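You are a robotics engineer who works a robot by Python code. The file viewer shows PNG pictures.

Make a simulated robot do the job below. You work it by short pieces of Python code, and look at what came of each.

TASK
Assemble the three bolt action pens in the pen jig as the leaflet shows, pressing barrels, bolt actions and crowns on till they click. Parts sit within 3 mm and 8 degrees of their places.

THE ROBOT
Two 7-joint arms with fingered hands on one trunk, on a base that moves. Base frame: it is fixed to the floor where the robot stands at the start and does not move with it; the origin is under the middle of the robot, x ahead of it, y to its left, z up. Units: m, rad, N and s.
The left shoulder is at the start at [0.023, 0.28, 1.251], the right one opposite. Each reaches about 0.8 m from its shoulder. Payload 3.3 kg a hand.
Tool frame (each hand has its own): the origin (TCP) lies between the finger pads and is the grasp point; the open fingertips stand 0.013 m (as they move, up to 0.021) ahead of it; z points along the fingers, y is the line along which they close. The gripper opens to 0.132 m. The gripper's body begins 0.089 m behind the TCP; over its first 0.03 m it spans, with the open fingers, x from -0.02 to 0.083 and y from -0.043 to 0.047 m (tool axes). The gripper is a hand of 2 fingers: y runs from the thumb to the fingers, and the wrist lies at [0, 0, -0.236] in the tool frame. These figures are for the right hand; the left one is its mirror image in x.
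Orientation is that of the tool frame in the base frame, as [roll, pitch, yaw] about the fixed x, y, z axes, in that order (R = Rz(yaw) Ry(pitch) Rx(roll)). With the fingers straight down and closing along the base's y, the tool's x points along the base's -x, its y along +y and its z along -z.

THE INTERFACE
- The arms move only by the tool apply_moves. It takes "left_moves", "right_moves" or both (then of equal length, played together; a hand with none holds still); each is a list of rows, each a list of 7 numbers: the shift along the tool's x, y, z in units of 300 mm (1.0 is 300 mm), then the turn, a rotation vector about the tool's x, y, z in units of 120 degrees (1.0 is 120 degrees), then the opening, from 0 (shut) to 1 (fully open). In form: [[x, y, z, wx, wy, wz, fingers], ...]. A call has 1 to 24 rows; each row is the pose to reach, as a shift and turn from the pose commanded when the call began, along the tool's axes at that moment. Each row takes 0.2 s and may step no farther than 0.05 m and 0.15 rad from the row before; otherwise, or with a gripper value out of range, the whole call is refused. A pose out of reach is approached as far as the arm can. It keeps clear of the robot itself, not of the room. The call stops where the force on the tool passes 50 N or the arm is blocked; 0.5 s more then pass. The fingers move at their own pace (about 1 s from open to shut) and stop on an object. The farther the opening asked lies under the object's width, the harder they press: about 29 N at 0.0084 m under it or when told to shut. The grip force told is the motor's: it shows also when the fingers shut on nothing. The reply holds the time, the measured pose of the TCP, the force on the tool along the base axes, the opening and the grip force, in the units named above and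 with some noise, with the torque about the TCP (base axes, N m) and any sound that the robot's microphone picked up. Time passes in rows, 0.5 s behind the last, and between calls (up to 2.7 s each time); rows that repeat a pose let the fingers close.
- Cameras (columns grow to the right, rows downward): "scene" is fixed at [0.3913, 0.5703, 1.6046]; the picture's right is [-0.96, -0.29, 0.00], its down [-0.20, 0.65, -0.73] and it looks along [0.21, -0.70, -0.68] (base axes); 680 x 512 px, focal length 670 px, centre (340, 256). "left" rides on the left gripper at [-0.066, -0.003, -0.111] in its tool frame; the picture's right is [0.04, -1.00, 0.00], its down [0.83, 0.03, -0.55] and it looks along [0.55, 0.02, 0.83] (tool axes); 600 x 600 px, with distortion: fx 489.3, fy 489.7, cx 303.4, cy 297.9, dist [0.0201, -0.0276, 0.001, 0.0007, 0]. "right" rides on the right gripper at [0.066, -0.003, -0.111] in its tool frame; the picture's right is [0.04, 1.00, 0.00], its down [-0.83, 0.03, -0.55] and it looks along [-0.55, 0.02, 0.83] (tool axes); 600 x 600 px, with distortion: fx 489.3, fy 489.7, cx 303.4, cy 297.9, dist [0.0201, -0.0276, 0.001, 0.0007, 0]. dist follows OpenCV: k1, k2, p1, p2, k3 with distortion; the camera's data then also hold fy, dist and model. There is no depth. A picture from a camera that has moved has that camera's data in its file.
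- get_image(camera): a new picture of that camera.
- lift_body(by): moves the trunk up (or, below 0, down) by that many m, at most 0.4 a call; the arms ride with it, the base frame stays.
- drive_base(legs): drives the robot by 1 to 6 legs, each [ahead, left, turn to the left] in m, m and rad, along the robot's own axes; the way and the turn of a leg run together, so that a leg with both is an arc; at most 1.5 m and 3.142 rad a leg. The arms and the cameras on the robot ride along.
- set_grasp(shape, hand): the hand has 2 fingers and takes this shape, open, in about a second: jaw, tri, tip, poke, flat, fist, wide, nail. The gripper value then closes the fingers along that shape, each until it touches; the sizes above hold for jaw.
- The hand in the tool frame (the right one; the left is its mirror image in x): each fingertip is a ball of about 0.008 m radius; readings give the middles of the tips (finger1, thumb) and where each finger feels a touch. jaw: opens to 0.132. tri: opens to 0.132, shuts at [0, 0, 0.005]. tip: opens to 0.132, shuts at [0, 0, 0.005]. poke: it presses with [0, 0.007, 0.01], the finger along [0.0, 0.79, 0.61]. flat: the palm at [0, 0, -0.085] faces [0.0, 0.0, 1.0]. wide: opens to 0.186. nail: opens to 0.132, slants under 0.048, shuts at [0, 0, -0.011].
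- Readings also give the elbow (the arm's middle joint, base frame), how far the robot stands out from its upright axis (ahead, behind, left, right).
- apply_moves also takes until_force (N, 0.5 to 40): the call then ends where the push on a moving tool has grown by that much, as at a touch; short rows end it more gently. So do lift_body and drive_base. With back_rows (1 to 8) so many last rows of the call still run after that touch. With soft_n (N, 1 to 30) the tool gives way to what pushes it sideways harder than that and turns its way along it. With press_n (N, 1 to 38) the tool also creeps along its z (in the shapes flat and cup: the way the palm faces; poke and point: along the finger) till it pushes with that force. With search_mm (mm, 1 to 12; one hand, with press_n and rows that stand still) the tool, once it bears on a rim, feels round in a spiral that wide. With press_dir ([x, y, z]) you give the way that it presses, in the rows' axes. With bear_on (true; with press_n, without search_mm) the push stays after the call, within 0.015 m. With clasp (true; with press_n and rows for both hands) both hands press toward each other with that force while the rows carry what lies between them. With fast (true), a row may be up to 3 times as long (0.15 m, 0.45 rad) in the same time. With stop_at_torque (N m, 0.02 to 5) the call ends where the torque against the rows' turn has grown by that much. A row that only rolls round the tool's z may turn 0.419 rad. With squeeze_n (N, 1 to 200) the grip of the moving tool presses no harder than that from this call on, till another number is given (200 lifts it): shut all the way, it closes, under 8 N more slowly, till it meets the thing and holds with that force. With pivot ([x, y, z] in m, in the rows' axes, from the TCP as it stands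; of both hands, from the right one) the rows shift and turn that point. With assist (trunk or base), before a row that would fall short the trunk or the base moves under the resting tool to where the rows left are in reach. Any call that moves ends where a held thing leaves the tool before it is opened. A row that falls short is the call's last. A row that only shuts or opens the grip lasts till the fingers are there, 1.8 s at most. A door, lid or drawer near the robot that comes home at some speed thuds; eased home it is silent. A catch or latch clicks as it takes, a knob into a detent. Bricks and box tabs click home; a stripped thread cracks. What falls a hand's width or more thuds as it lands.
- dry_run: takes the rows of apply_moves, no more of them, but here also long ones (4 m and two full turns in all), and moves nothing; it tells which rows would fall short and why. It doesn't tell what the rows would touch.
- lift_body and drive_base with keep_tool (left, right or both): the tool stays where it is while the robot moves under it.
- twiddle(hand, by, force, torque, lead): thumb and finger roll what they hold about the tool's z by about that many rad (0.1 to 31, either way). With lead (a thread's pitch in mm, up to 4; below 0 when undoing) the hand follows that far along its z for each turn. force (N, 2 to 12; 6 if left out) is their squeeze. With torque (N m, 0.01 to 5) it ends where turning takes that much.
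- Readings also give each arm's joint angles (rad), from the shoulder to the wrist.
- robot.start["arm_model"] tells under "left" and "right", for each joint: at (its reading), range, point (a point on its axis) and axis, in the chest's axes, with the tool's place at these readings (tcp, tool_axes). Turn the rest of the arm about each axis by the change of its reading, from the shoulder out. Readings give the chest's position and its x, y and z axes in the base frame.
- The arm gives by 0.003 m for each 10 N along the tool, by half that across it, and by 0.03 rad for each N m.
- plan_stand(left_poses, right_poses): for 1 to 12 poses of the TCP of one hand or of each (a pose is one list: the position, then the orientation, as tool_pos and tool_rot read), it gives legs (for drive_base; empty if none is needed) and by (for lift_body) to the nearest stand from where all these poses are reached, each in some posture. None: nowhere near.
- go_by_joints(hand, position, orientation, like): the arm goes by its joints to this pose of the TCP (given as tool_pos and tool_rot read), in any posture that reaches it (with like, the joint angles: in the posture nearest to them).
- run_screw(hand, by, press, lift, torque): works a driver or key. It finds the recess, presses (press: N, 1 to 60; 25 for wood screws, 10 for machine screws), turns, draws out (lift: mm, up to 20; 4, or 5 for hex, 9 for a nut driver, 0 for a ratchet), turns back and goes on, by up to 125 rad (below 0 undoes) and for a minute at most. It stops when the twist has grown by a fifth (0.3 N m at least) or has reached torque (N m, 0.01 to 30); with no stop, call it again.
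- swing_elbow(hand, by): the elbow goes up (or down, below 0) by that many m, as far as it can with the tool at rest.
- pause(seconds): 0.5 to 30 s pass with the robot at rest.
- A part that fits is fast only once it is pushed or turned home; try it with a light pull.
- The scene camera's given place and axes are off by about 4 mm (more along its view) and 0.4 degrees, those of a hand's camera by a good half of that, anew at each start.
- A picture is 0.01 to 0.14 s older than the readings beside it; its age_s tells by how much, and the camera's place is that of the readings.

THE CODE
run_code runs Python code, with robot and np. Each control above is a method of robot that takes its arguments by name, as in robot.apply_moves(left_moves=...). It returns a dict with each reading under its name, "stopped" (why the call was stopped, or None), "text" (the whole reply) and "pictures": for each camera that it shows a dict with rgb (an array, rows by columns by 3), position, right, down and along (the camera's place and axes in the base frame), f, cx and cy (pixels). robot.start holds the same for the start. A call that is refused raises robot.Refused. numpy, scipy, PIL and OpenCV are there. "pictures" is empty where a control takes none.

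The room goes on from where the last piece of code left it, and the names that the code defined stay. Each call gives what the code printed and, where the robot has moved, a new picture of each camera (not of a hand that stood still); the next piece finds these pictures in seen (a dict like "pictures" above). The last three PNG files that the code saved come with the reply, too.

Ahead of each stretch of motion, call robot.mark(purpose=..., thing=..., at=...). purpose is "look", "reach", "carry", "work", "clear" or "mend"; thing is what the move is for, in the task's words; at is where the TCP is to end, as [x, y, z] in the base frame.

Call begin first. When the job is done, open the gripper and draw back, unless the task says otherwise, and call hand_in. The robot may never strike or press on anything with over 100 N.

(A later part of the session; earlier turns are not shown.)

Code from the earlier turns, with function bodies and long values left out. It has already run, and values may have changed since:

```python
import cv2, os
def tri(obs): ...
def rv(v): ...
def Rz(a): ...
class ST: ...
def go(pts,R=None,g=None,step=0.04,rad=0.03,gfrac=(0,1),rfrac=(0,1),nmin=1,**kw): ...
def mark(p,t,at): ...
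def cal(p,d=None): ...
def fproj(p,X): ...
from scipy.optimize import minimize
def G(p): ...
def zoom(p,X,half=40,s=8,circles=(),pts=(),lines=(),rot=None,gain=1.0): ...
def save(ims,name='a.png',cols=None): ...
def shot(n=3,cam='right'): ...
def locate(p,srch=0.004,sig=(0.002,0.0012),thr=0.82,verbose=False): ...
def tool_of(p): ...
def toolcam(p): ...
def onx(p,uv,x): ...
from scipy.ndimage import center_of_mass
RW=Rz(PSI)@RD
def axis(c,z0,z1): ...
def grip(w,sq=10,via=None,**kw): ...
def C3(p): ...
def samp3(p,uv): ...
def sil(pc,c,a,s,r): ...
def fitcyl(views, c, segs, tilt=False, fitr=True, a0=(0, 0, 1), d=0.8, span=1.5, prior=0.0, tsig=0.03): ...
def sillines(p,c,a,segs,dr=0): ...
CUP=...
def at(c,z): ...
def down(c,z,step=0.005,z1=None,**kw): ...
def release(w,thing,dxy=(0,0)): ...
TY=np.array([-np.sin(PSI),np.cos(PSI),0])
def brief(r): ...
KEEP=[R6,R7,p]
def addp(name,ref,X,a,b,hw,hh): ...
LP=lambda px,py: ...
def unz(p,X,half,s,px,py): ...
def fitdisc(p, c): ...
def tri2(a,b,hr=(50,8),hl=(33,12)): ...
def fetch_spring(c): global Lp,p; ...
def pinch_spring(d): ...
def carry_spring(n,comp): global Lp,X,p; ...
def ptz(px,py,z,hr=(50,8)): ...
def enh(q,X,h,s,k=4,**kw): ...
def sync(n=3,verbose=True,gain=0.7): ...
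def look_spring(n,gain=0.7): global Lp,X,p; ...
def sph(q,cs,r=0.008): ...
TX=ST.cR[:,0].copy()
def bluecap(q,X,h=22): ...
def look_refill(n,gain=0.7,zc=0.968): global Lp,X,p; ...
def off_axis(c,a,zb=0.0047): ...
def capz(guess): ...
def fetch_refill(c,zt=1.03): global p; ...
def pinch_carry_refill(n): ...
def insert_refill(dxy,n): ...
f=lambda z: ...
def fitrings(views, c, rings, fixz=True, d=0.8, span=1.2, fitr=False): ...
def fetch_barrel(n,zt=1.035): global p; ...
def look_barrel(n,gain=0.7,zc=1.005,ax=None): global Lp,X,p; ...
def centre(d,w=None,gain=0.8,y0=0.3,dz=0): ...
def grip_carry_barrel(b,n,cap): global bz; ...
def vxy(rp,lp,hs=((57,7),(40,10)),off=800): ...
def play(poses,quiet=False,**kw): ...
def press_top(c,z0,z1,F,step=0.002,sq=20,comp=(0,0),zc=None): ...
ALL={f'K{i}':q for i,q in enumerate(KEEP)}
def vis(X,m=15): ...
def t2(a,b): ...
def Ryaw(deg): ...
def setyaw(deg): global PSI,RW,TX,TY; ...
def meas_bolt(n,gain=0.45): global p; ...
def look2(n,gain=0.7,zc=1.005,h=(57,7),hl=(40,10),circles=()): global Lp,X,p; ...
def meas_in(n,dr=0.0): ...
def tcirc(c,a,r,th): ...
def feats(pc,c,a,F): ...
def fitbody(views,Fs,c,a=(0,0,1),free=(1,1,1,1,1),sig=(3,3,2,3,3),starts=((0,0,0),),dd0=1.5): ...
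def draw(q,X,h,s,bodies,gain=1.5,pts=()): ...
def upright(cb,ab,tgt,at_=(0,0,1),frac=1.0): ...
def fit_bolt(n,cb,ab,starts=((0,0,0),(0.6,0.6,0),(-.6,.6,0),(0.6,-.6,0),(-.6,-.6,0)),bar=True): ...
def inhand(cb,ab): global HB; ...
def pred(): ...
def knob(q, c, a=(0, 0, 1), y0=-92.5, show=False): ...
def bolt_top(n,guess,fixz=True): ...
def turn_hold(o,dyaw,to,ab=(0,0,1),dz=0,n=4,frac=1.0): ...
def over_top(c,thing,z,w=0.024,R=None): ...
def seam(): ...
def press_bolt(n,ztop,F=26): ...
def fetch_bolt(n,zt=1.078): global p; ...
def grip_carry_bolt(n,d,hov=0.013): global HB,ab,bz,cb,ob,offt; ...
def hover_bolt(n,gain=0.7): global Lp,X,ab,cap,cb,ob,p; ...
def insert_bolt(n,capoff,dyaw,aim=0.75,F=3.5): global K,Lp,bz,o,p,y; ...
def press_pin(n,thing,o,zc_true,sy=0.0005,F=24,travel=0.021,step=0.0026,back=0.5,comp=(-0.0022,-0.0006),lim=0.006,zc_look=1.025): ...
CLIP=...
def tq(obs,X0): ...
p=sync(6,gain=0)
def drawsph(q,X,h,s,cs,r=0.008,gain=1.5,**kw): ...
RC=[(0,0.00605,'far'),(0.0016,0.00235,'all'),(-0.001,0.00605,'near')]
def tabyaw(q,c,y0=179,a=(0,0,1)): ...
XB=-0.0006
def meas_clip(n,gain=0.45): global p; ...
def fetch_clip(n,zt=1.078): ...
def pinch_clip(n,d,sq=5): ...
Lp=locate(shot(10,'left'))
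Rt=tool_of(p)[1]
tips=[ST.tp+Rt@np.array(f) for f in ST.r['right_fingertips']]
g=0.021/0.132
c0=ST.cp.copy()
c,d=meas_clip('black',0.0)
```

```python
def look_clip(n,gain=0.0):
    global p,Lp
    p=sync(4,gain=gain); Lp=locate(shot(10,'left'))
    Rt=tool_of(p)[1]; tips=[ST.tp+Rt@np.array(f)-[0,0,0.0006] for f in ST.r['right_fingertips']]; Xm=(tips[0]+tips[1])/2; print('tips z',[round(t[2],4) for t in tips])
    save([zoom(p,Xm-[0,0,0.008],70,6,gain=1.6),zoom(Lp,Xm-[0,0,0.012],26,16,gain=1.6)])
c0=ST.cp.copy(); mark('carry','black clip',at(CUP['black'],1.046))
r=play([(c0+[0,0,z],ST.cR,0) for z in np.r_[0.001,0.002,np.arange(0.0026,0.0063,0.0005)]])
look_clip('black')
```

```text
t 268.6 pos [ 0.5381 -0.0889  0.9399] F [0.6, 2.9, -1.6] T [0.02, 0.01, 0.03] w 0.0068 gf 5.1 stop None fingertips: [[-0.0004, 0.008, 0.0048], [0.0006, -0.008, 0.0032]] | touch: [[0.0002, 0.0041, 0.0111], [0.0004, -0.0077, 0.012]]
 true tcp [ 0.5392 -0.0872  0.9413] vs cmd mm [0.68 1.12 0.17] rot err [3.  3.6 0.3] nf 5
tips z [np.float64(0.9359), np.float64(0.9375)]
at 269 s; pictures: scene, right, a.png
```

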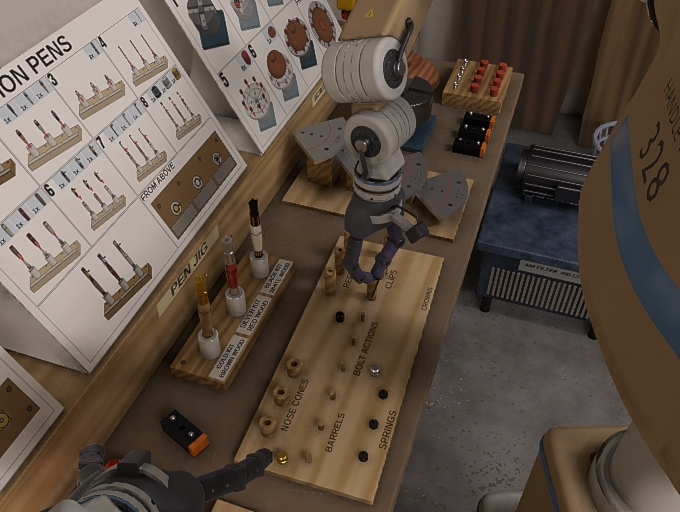

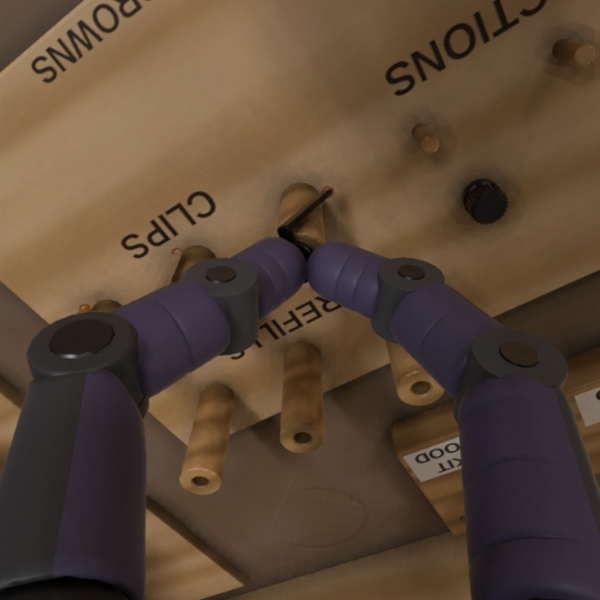

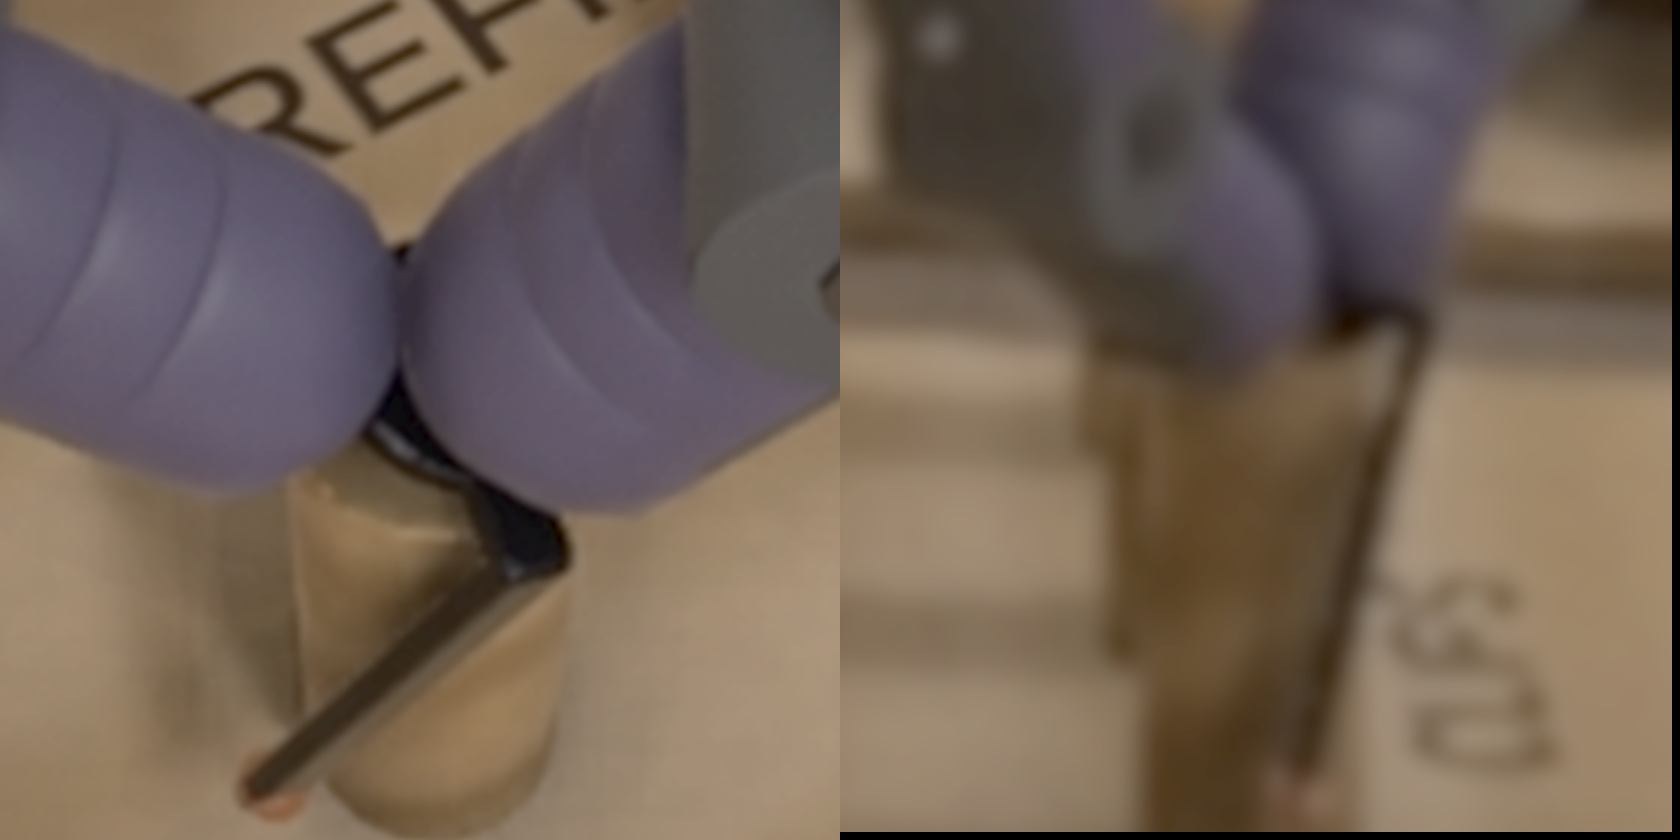

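```python
mark('mend','black clip',at(ST.cp,0.9385))
g=0.021/0.132; c0=ST.cp.copy()
r=play([(c0-[0,0,0.001],ST.cR,0),(c0-[0,0,0.002],ST.cR,0.012/0.132),(c0-[0,0,0.002],ST.cR,g),(c0-[0,0,0.002],ST.cR,g)])
c,d=meas_clip('black',0.6)
```

```text
t 269.8 pos [ 0.5372 -0.0893  0.9371] F [-0.9, -0.1, 0.2] T [-0.03, -0.03, 0.03] w 0.022 gf 0.1 stop None mean force: [0.15, 0.05, -0.29] | fingertips: [[-0.0001, 0.0192, 0.0058], [0.0001, -0.0194, 0.0044]]
 true tcp [ 0.5383 -0.0883  0.9387] vs cmd mm [-0.22 -0.03 -0.34] rot err [3.5 2.7 0.5] nf 8
[ 0.539  -0.088   0.9319] in tool [-0.41  0.64  6.84] tab 167.0
at 270 s; pictures: scene, right, b.png
```

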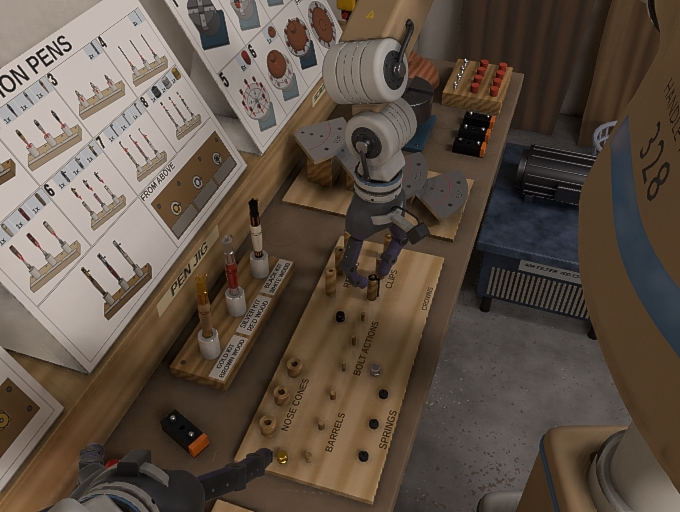

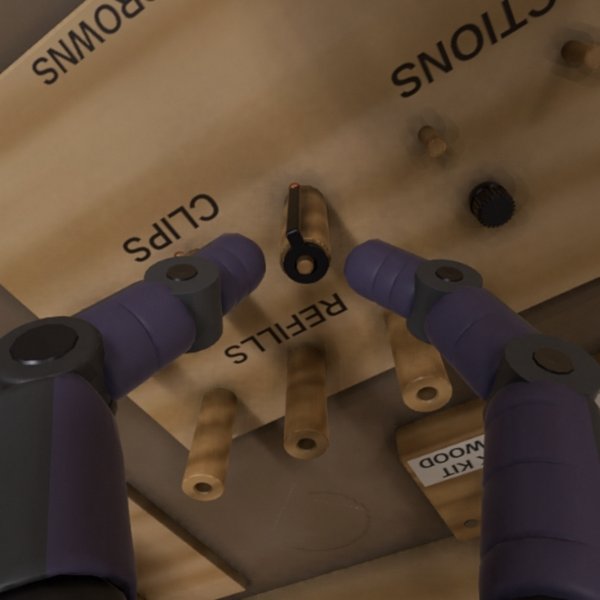

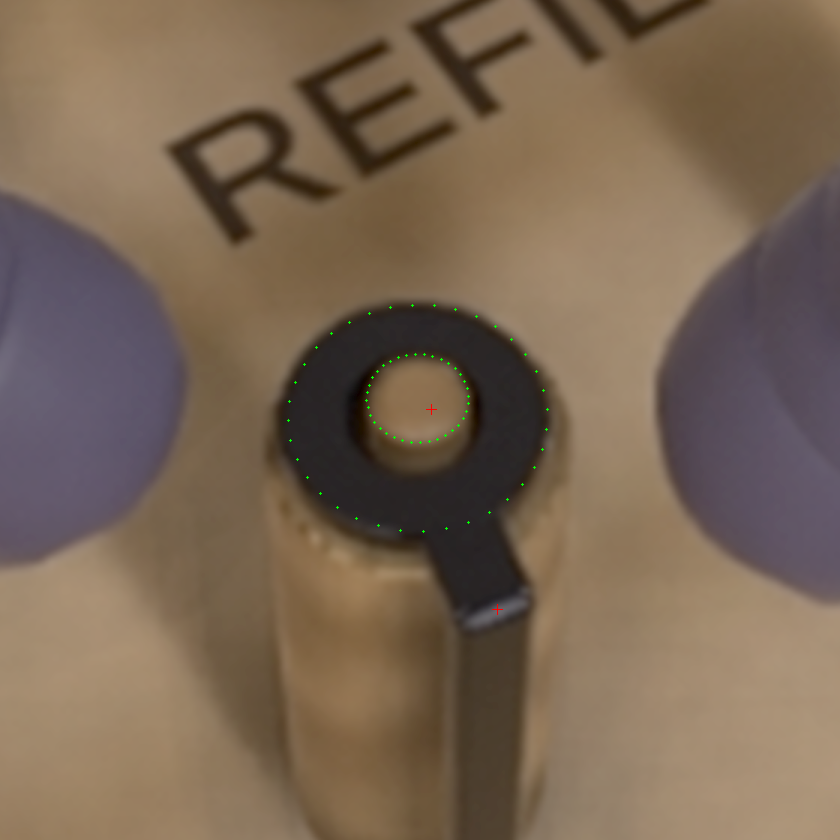

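```python
RAD=0.0113
def arm_target(c,y):
    setyaw(y-180); return c+(RAD-XB)*TX-0.0004*TY
def meas_arm(n,gain=0.45,y0=179):
    global p
    p=sync(4,gain=gain); c=fitrings([p],CLIP[n],RC[:2],span=0.5)[0]; y,T_=tabyaw(p,c,y0)
    e=np.array([np.cos(np.radians(y)),np.sin(np.radians(y)),0]); A=c+RAD*e-[0,0,0.0044]
    d=ST.cR.T@(A-ST.tp)*1e3; print(c,'tab',y,'pinch point in tool',d.round(2),'want',(XB*1e3,0.4,5.8))
    save([zoom(p,A,70,6,pts=[ST.tp-[0,0,.0058]+XB*TX,T_,A],circles=[(c,.00605),(c+[0,0,.0016],.00235)],gain=1.6)],'b.png')
    return c,y,d
h=at(arm_target(c,167),0.9333); mark('reach','black clip',h)
go([at(h,0.9365),h],R=RW,g=0.012/0.132,nmin=6,rad=0.004,gfrac=(0.6,1.0),rfrac=(0,0.8))
c,y,d=meas_arm('black',y0=167)
```

```text
t 271.5 pos [ 0.5259 -0.0878  0.9346] F [0.1, 0.6, 0.2] T [-0.01, 0.03, 0.01] w 0.0101 gf 0.0 stop None fingertips: [[0.0003, 0.0127, 0.0052], [0.0005, -0.0142, 0.0046]]
 true tcp [ 0.5271 -0.0861  0.9329] vs cmd mm [-0.24 -0.31 -0.38] rot err [ 2.1 10.3 -1.6] nf 8
[ 0.5391 -0.088   0.9319] tab 167.0 pinch point in tool [-0.87  0.83  5.42] want (-0.6, 0.4, 5.8)
at 271 s; pictures: scene, right, b.png
```

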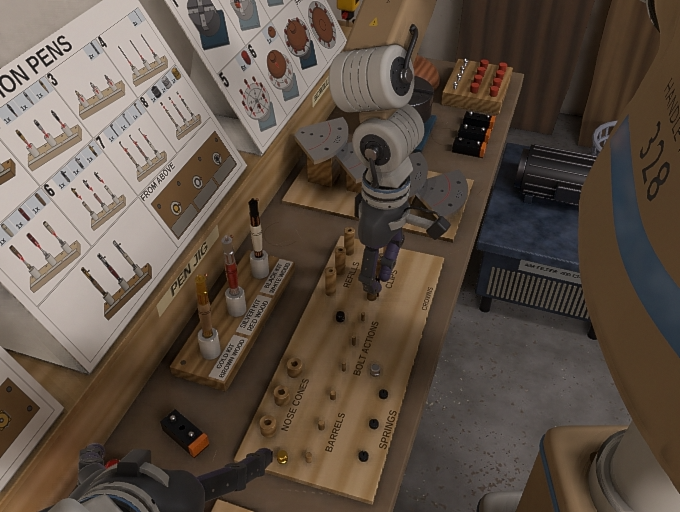

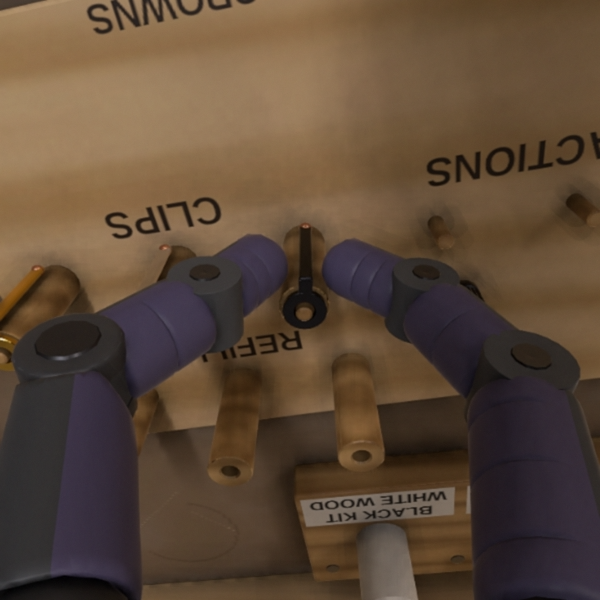

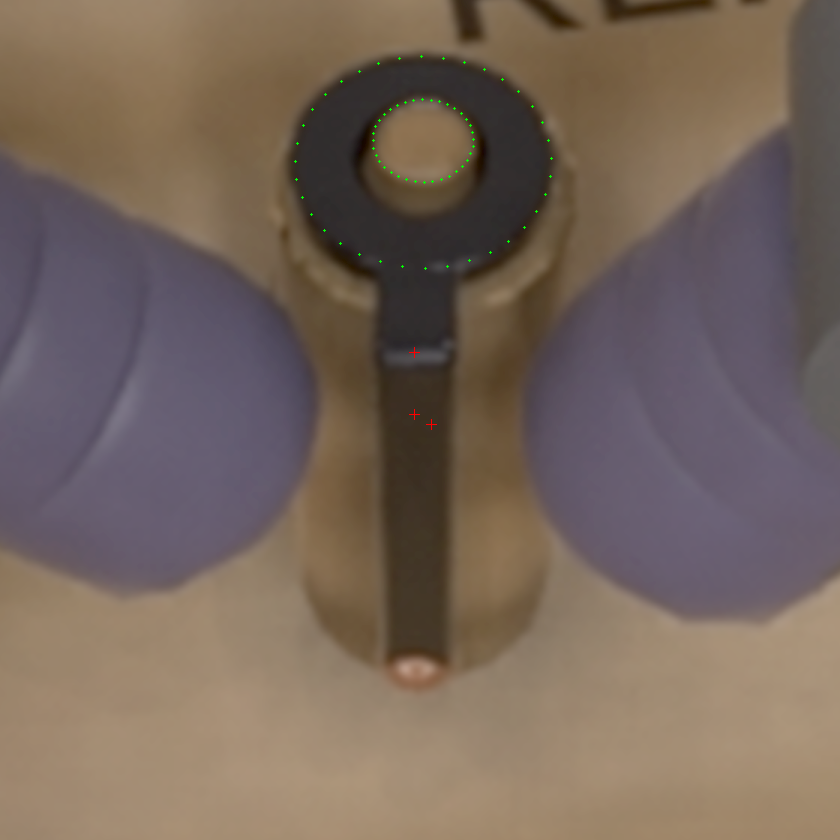

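```python
r=play([(ST.cp,ST.cR,0.0)],squeeze_n=3)
c,y,d=meas_arm('black',0.0,y0=167)
```

```text
t 272.5 pos [ 0.525  -0.089   0.9331] F [-1.2, 0.3, 1.8] T [-0.02, 0.0, -0.01] w 0.0 gf 3.2 stop None mean force: [-0.53, 0.35, 0.24] | fingertips: [[-0.0003, 0.0079, 0.0058], [0.0001, -0.008, 0.0052]] | touch: [[-0.0014, 0.0029, 0.0066], [-0.0018, -0.0015, 0.0052]]
 true tcp [ 0.5271 -0.0869  0.9324] vs cmd mm [-0.09 -0.96 -0.71] rot err [ 3.8  9.5 -1.3] nf 6
[ 0.539  -0.0882  0.9319] tab 167.0 pinch point in tool [-0.55  1.38  4.92] want (-0.6, 0.4, 5.8)
at 273 s; pictures: scene, right, b.png
```

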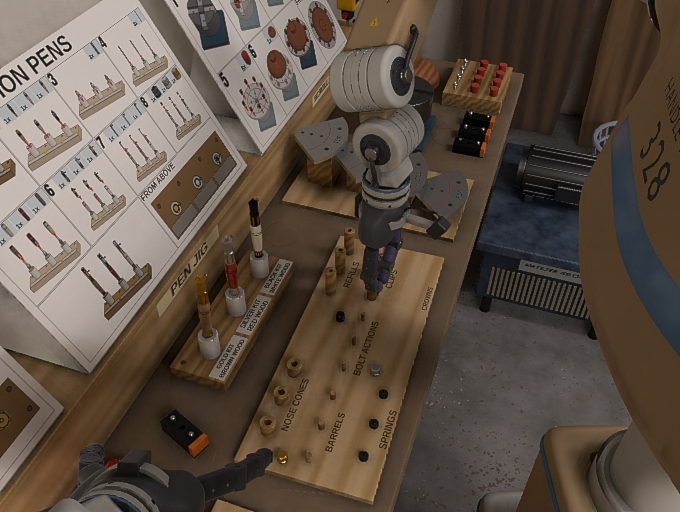

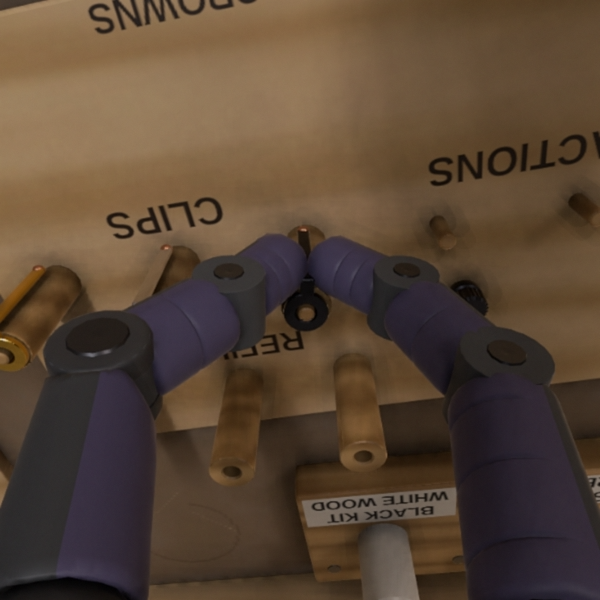

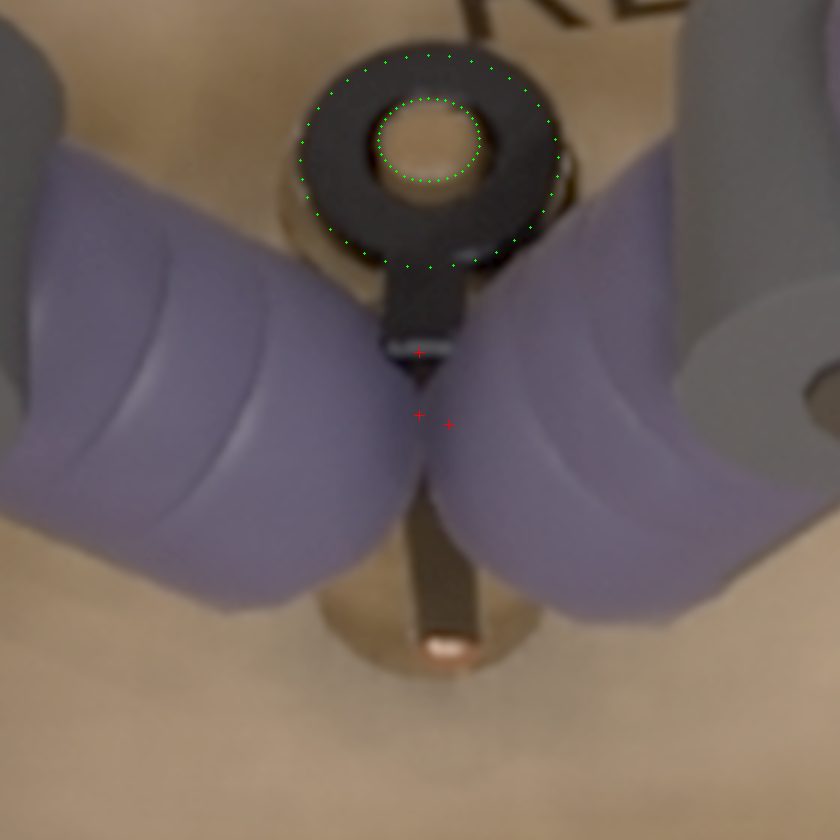

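```python
XB=0.0; c0=ST.cp.copy(); g=0.007/0.132
mark('mend','black clip',c0-0.0012*TX)
r=play([(c0+0.001*TX,ST.cR,0),(c0+0.0017*TX,ST.cR,0),(c0+0.0017*TX,ST.cR,0),(c0+0.0017*TX,ST.cR,g),(c0+0.0003*TX,ST.cR,g),(c0-0.0012*TX,ST.cR,g)])
def meas_arm(n,gain=0.45,y0=179):
    global p
    p=sync(4,gain=gain); c=fitrings([p],CLIP[n],RC[1:2],span=0.5)[0]; rg=fitrings([p],c,[(0,0.00615,'far')],span=0.4)[0]; y,T_=tabyaw(p,rg,y0)
    e=np.array([np.cos(np.radians(y)),np.sin(np.radians(y)),0]); A=rg+0.01095*e-[0,0,0.0044]
    d=ST.cR.T@(A-ST.tp)*1e3; print('post',c,'ring shift',((rg-c)@e*1e3).round(2),'tab',y,'corner in tool',d.round(2),'tips radial',((ST.tp-c)@e*1e3).round(2))
    save([zoom(p,A,70,6,pts=[ST.tp-[0,0,.0053],T_,A],circles=[(rg,.00615),(c+[0,0,.0016],.00235)],gain=1.6)],'b.png')
    return rg,y,d
c,y,d=meas_arm('black',0.3,y0=167)
```

```text
t 274.5 pos [ 0.528  -0.0878  0.9319] F [-0.3, 0.7, -0.3] T [0.0, -0.02, 0.03] w 0.0076 gf 0.2 stop None fingertips: [[0.0, 0.0112, 0.005], [-0.0005, -0.0116, 0.0056]]
 true tcp [ 0.5295 -0.0864  0.933 ] vs cmd mm [ 1.11 -0.27 -0.13] rot err [ 4.2  9.1 -1.8] nf 7
post [ 0.5389 -0.0881  0.9319] ring shift -0.64 tab 166.0 corner in tool [0.73 0.53 5.5 ] tips radial 9.57
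at 275 s; pictures: scene, right, b.png
```

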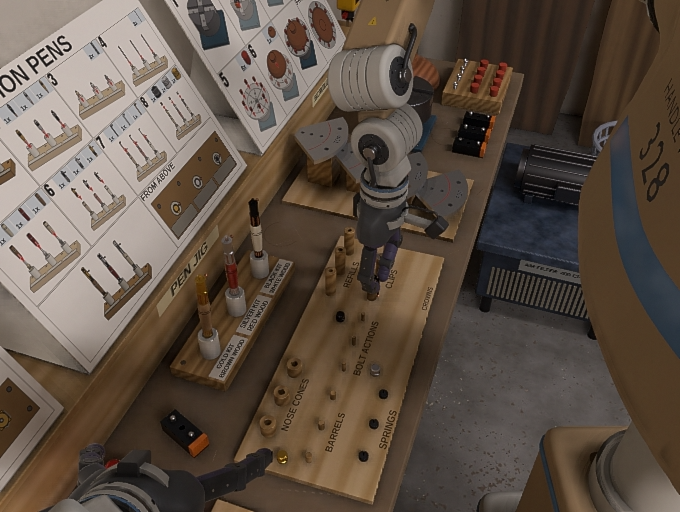

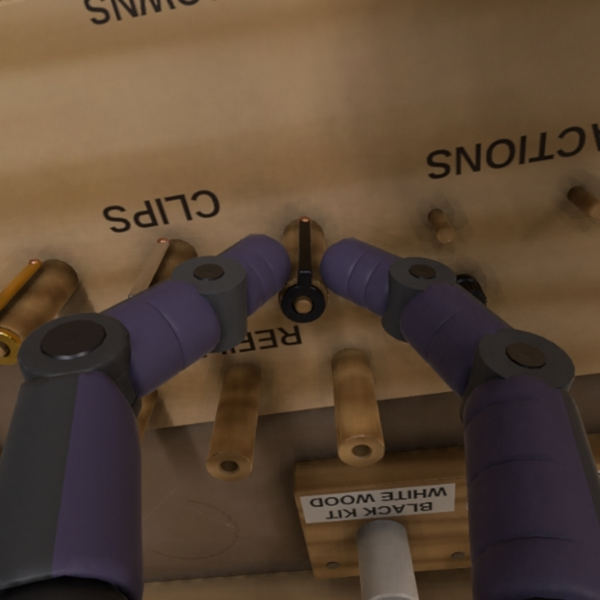

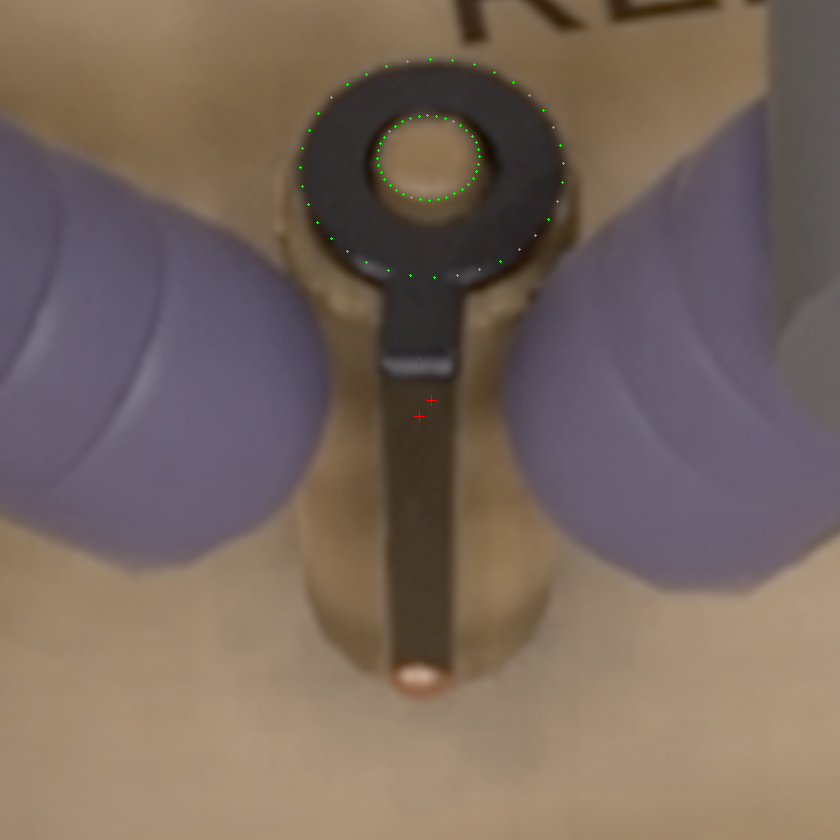

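```python
mark('reach','black clip',ST.cp)
r=play([(ST.cp,ST.cR,0.0)],squeeze_n=4)
c,y,d=meas_arm('black',0.0,y0=167)
```

```text
t 275.2 pos [ 0.5275 -0.0877  0.9318] F [-1.3, 0.3, 0.5] T [0.03, 0.0, 0.03] w 0.004 gf 2.8 stop None mean force: [-0.97, 0.36, -0.06] | fingertips: [[-0.0006, 0.008, 0.0049], [-0.0003, -0.0098, 0.004]] | touch: [[-0.0037, 0.0034, 0.0053], [-0.0036, -0.0036, 0.0034]]
 true tcp [ 0.5281 -0.086   0.9332] vs cmd mm [-0.59  0.22  0.12] rot err [ 5.2  9.  -3.8] nf 7
post [ 0.539  -0.0881  0.9319] ring shift -0.22 tab 166.25 corner in tool [-0.37  0.39  5.72] tips radial 11.09
at 275 s; pictures: scene, right, b.png
```

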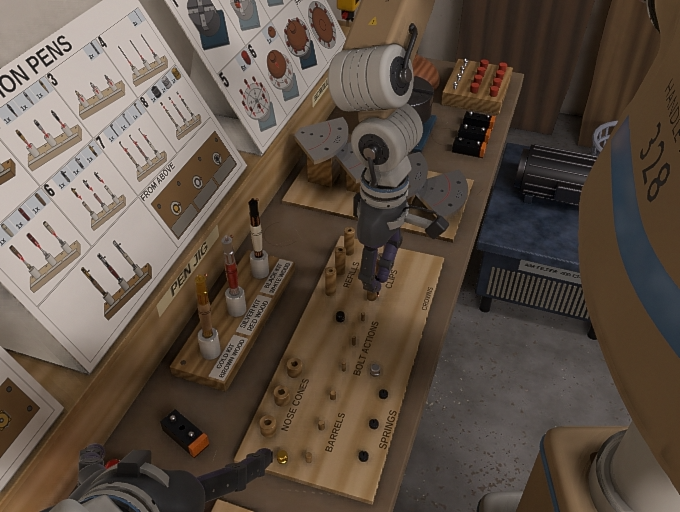

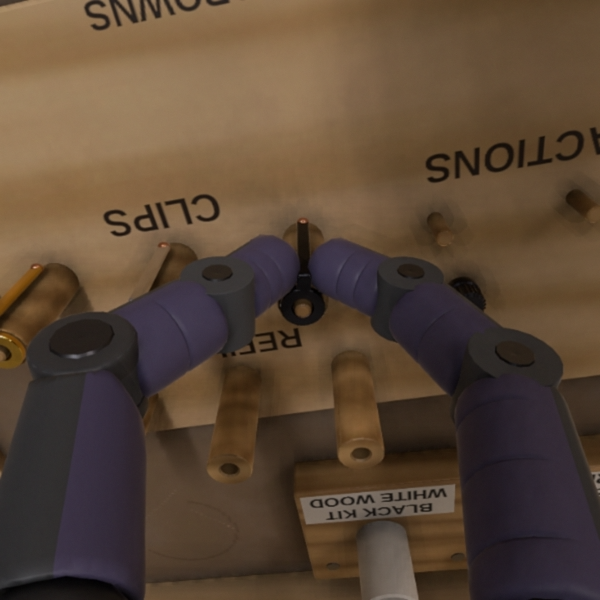

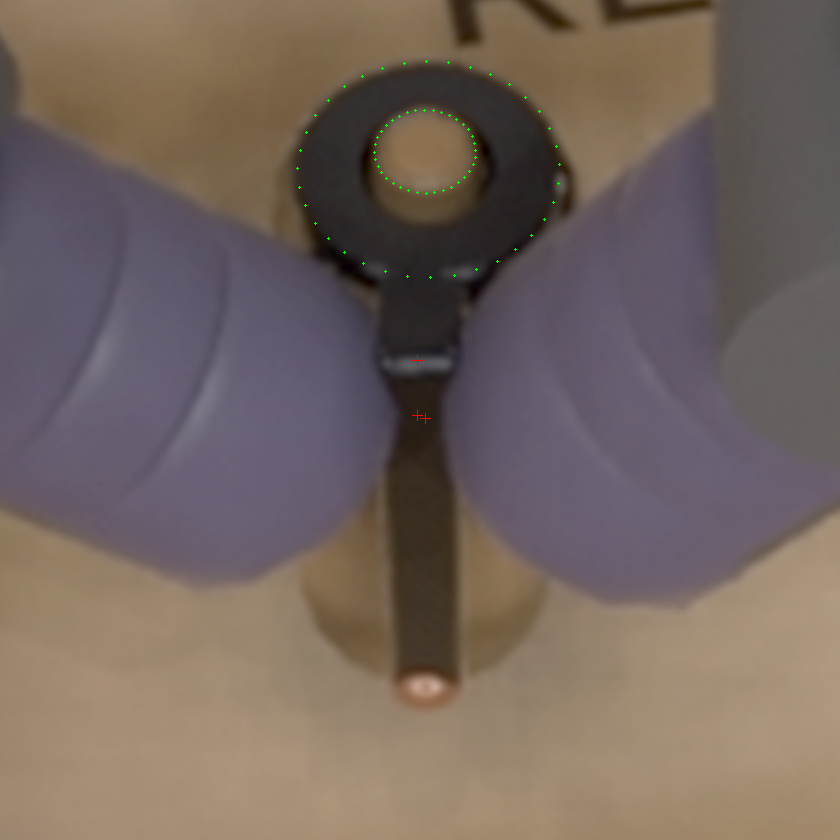

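```python
c0=ST.cp.copy(); zc0=ST.tp[2]-0.9319; mark('carry','black clip',at(CUP['black']-[0.011,0,0],1.042))
r=play([(c0+[0,0,z]+0.0008*TX*min(1,z/0.006),ST.cR,0) for z in (0.001,0.0022,0.0036,0.0052,0.007,0.009)],squeeze_n=3)
look_clip('black')
```

```text
t 276.8 pos [ 0.5286 -0.0885  0.9426] F [0.5, -0.3, 0.6] T [-0.02, 0.03, 0.02] w 0.0008 gf 2.9 stop None fingertips: [[-0.0005, 0.0064, 0.0048], [0.0005, -0.0093, 0.0043]] | touch: [[0.0, 0.002, 0.0054], [-0.0005, -0.0015, 0.0046]]
 true tcp [ 0.5265 -0.0858  0.9435] vs cmd mm [-1.42  0.31  1.44] rot err [ 5.9  4.6 -6. ] nf 6
tips z [np.float64(0.9382), np.float64(0.9386)]
at 277 s; pictures: scene, right, a.png
```

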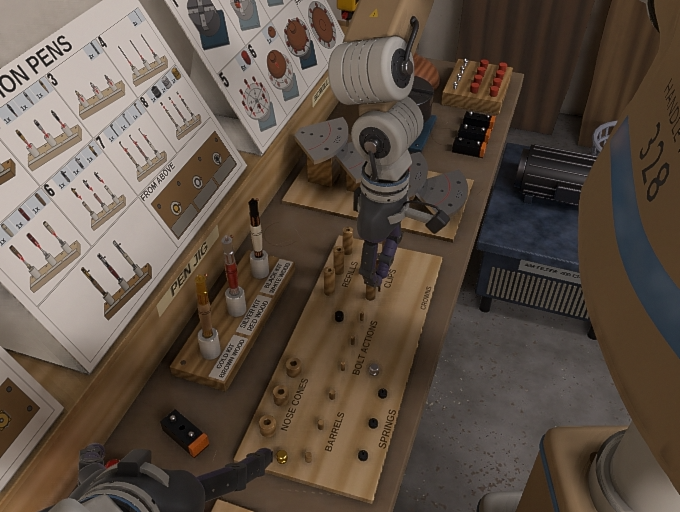

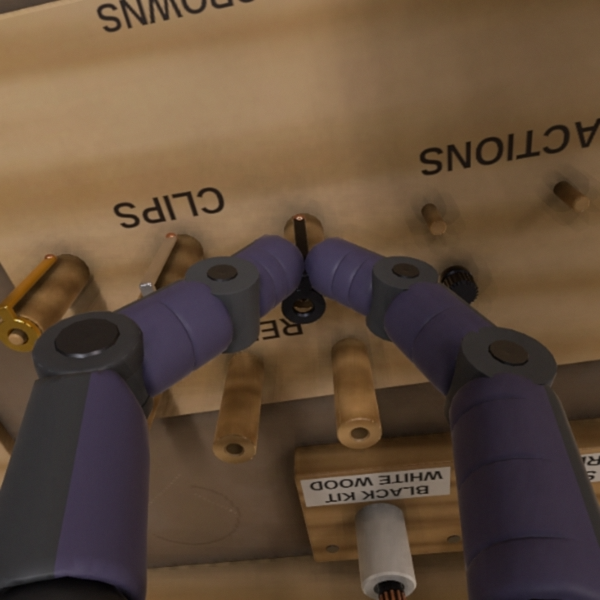

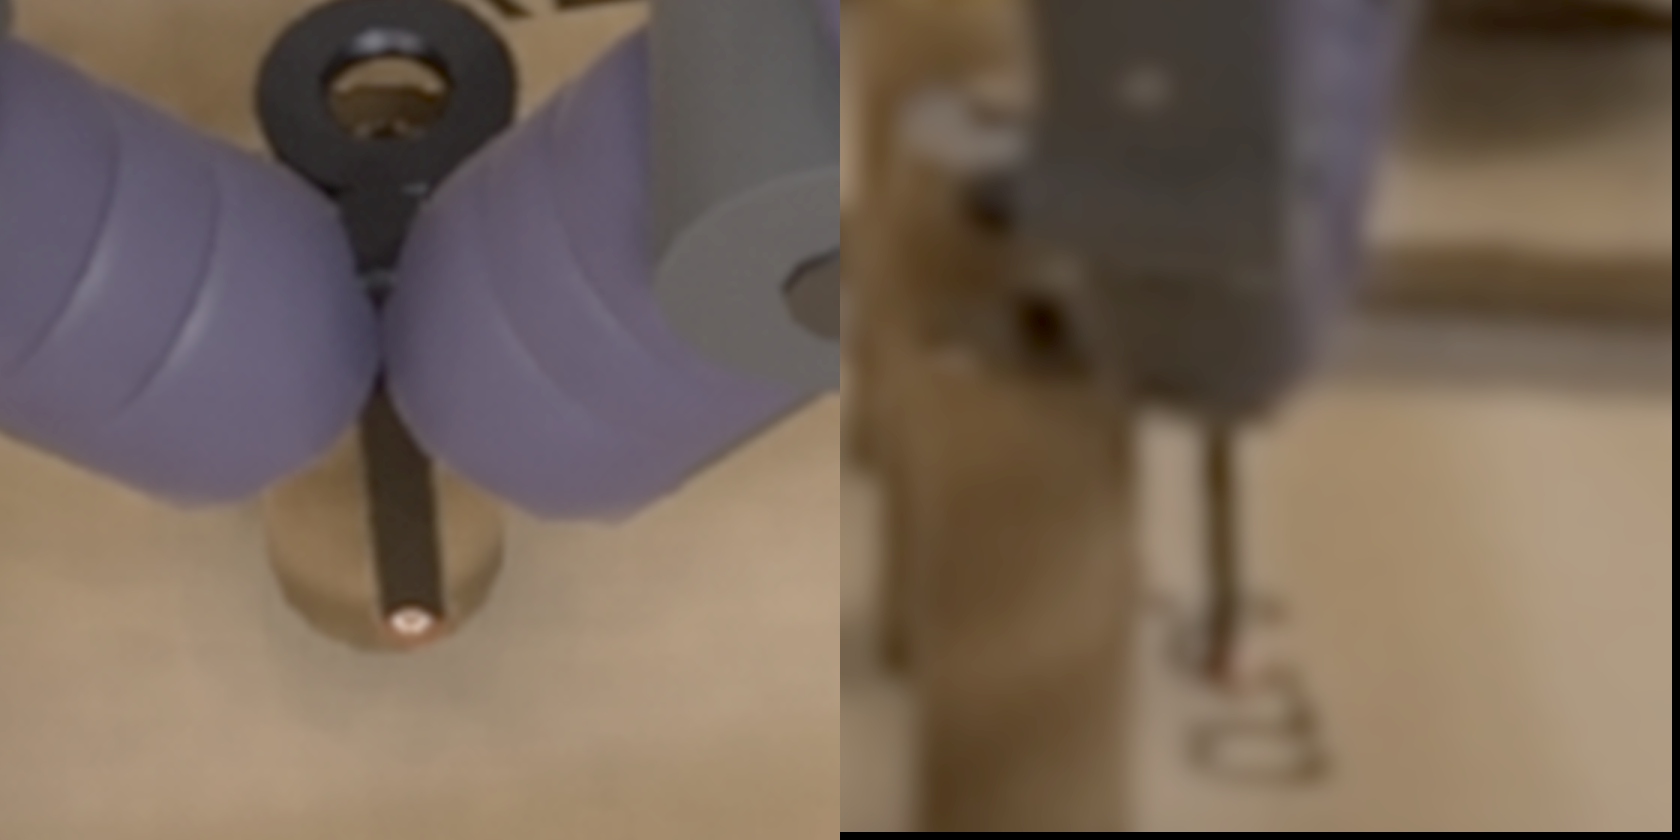

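```python
def clip_feats(c,R,view='r',arm=(0.017,0.031)):
    e,f,a=R.T; out=[]
    def arc(r,z,t0,t1,n):
        th=np.linspace(t0,t1,n)[:,None]; P=lambda t:c+a*z+r*(np.cos(t)*e+np.sin(t)*f); out.append((P(th),P(th+1e-3)))
    def line(u,v,z0,z1,n):
        z=np.linspace(z0,z1,n)[:,None]; P=c+e*u+f*v+a*z; out.append((P,P+a*1e-4))
    if view=='r':
        arc(0.00615,-0.0003,np.radians(75),np.radians(285),36); arc(0.0031,-0.0001,-1.4,1.4,12)
        line(0.0108,0.0018,-arm[0],-arm[1],14); line(0.0108,-0.0018,-arm[0],-arm[1],14)
    return out
def ballpos(c,R): return c+R[:,0]*0.0103-R[:,2]*0.0335
def fit_clip(c,R,sig=(1,1,0.6,6,6,8),Lq=None):
    pc=cal(p); c=np.array(c,float); pl=cal(Lq) if Lq is not None else None
    def un(x): return c+x[:3]*1e-3, rv(np.radians(x[3:]))@R
    th=np.linspace(0,2*np.pi,16,endpoint=False); nn=np.stack([np.cos(th),np.sin(th)],-1); nn=nn[nn[:,1]<0.3]
    def cost(x,dd):
        cc,RR=un(x); t=0
        for P_,Q_ in clip_feats(cc,RR):
            u=fproj(pc,P_); tg=fproj(pc,Q_)-u; n=np.stack([tg[:,1],-tg[:,0]],-1); n/=np.linalg.norm(n,axis=1)[:,None]
            t+=np.sqrt(np.linalg.norm(samp3(p,u+dd*n)-samp3(p,u-dd*n),axis=1)+1).sum()/20
        B=ballpos(cc,RR); u=fproj(pc,B); rr=0.0019*489/np.linalg.norm(B-pc['position'])
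        t+=np.sqrt(np.linalg.norm(samp3(p,u+(rr+dd)*nn)-samp3(p,u+(rr-dd)*nn),axis=1)+1).sum()/20
        return -t+0.5*np.sum((x/np.array(sig))**2)
    best=None; S0=np.diag([.4,.4,.4,1.5,1.5,2])
    for s0 in [np.zeros(6)]+[np.r_[0,0,0,i,j,0] for i in (-3,3) for j in (-3,3)]:
        s=minimize(cost,s0,args=(1.6,),method='Nelder-Mead',options=dict(initial_simplex=s0+np.vstack([np.zeros(6),S0]),xatol=0.03,fatol=1e-2,maxfev=350))
        if best is None or s.fun<best.fun: best=s
    s=minimize(cost,best.x,args=(0.8,),method='Nelder-Mead',options=dict(initial_simplex=best.x+np.vstack([np.zeros(6),S0*0.3]),xatol=0.01,fatol=1e-4,maxfev=900))
    cc,RR=un(s.x); print('clip',cc,'yaw',np.degrees(np.arctan2(RR[1,0],RR[0,0])).round(1),'up',RR[:,2].round(3),'score',round(-s.fun,1),'pinch in tool',(ST.cR.T@(cc+RR[:,0]*0.0102-RR[:,2]*0.0044-ST.tp)*1e3).round(2))
    return cc,RR
def draw_clip(q,X,h,s,c,R,bodies=(),gain=1.6,pts=()):
    im=draw(q,X,h,s,list(bodies),gain=gain,pts=[ballpos(c,R),*pts]); pc=cal(q); o=np.round(fproj(pc,np.array(X,float)))-h
    for P_,_ in clip_feats(c,R):
        for w in (fproj(pc,P_)-o)*s+(s-1)/2:
            w=2*h*s-1-w; cv2.circle(im,(int(round(w[0])),int(round(w[1]))),1,(0,255,255),-1)
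    return im
R0=Rz(np.radians(166.3)); c0=ST.tp-R0[:,0]*0.0109-[0,0,0.0013]
cc,RR=fit_clip(c0,R0)
save([draw_clip(p,cc+RR[:,0]*.008-[0,0,.008],70,6,cc,RR),draw_clip(Lp,cc-[0,0,.015],26,16,cc,RR)])
```

```text
clip [ 0.5373 -0.0878  0.9423] yaw 167.0 up [-0.01   0.048  0.999] score 26.8 pinch in tool [-0.86  0.27  5.85]
at 277 s; pictures: a.png
```

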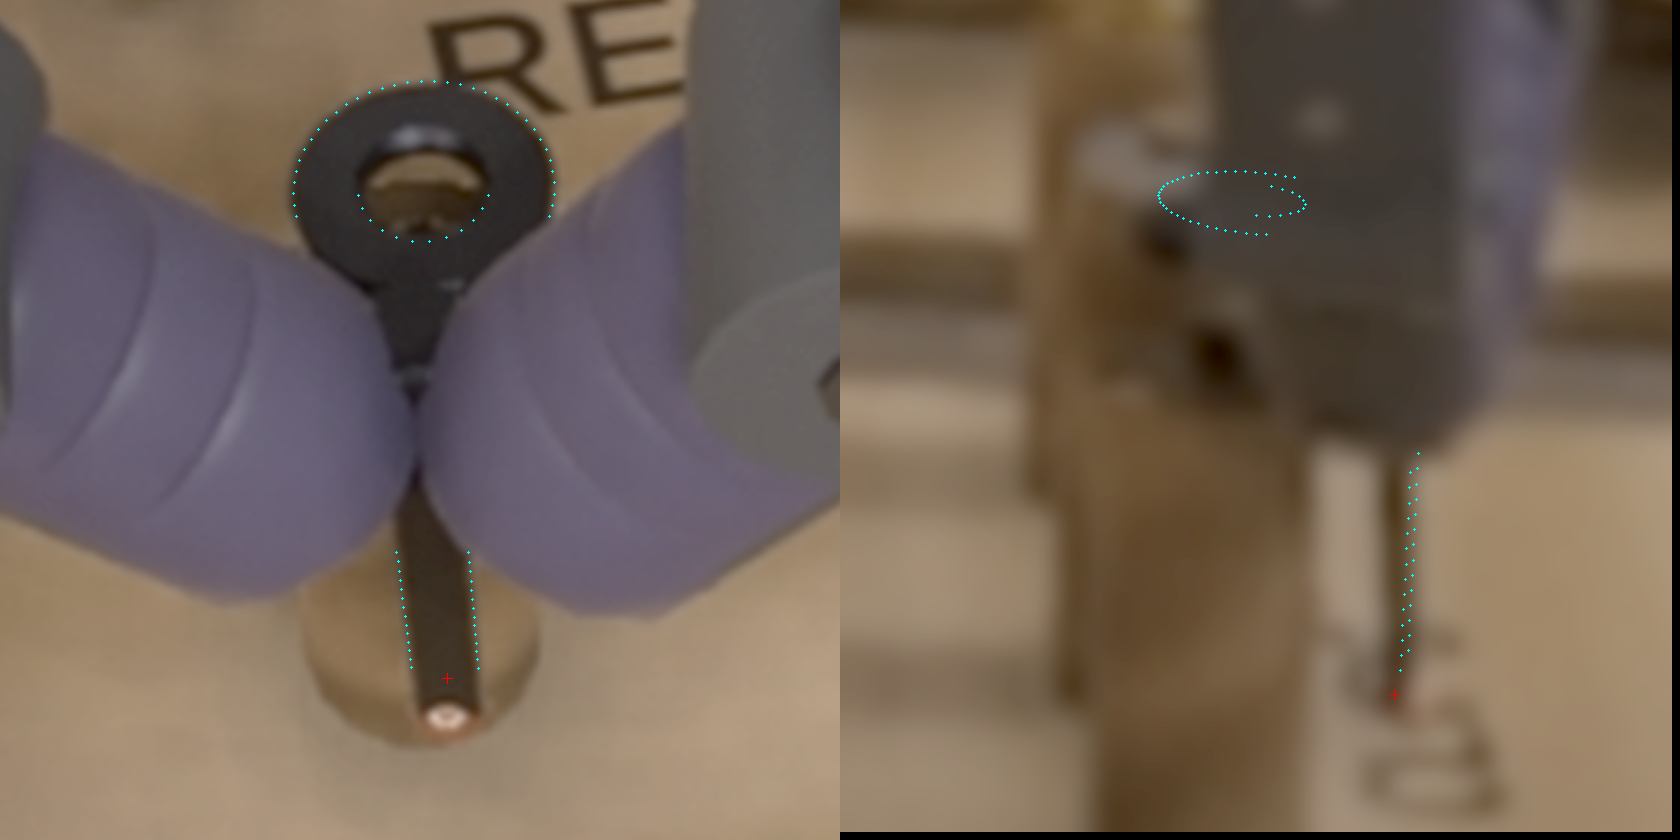

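```python
def copper(q,B,h=9):
    u=fproj(cal(q),B); x0=int(round(u[0]))-h; y0=int(round(u[1]))-h; im=q['rgb'][y0:y0+2*h+1,x0:x0+2*h+1].astype(float)
    # copper: red well above green, blue near green
    w=np.clip((im[...,0]-1.55*im[...,1]+0.45*im[...,2]+0.0)/8,0,None); w=cv2.GaussianBlur(w,(0,0),1.0); w=np.clip(w-0.5*w.max(),0,None)
    j,i=center_of_mass(w); return np.array([x0+i,y0+j])
c_=np.array([0.539,-0.0881,0.9319]); R_=Rz(np.radians(179))
obs=[(cal(q),copper(q,ballpos(c_,R_))) for q in (KEEP[-1],KEEP[-2],ALL['K12'],ALL['K25'],ALL['L1l'])]
Bt=tri(obs); print(Bt,R_.T@(Bt[0]-c_)*1e3)
ub=copper(p,ballpos(cc,RR)+RR[:,0]*0.002); print(ub,unz(p,cc+RR[:,0]*.008-[0,0,.008],70,6,447,717))
print(unz(KEEP[-1],ballpos(c_,R_),15,20,300,300),obs[0][1])
save([zoom(q,ballpos(c_,R_),15,20,pts=[Bt[0]],gain=1.5) for q in (KEEP[-1],ALL['K12'],ALL['L1l'])])
```

```text
(array([ 0.5279, -0.0876,  0.8982]), [0.00016276657204613136, 0.00022768427444721108, 0.0002634299947888436, 3.5533434890076736e-05, 0.0003392205389001756]) [ 11.0978  -0.3002 -33.6544]
[298.8406 216.2706] [298.9167 217.9167]
[288.475 193.475] [288.0109 190.9001]
at 277 s; pictures: a.png
```

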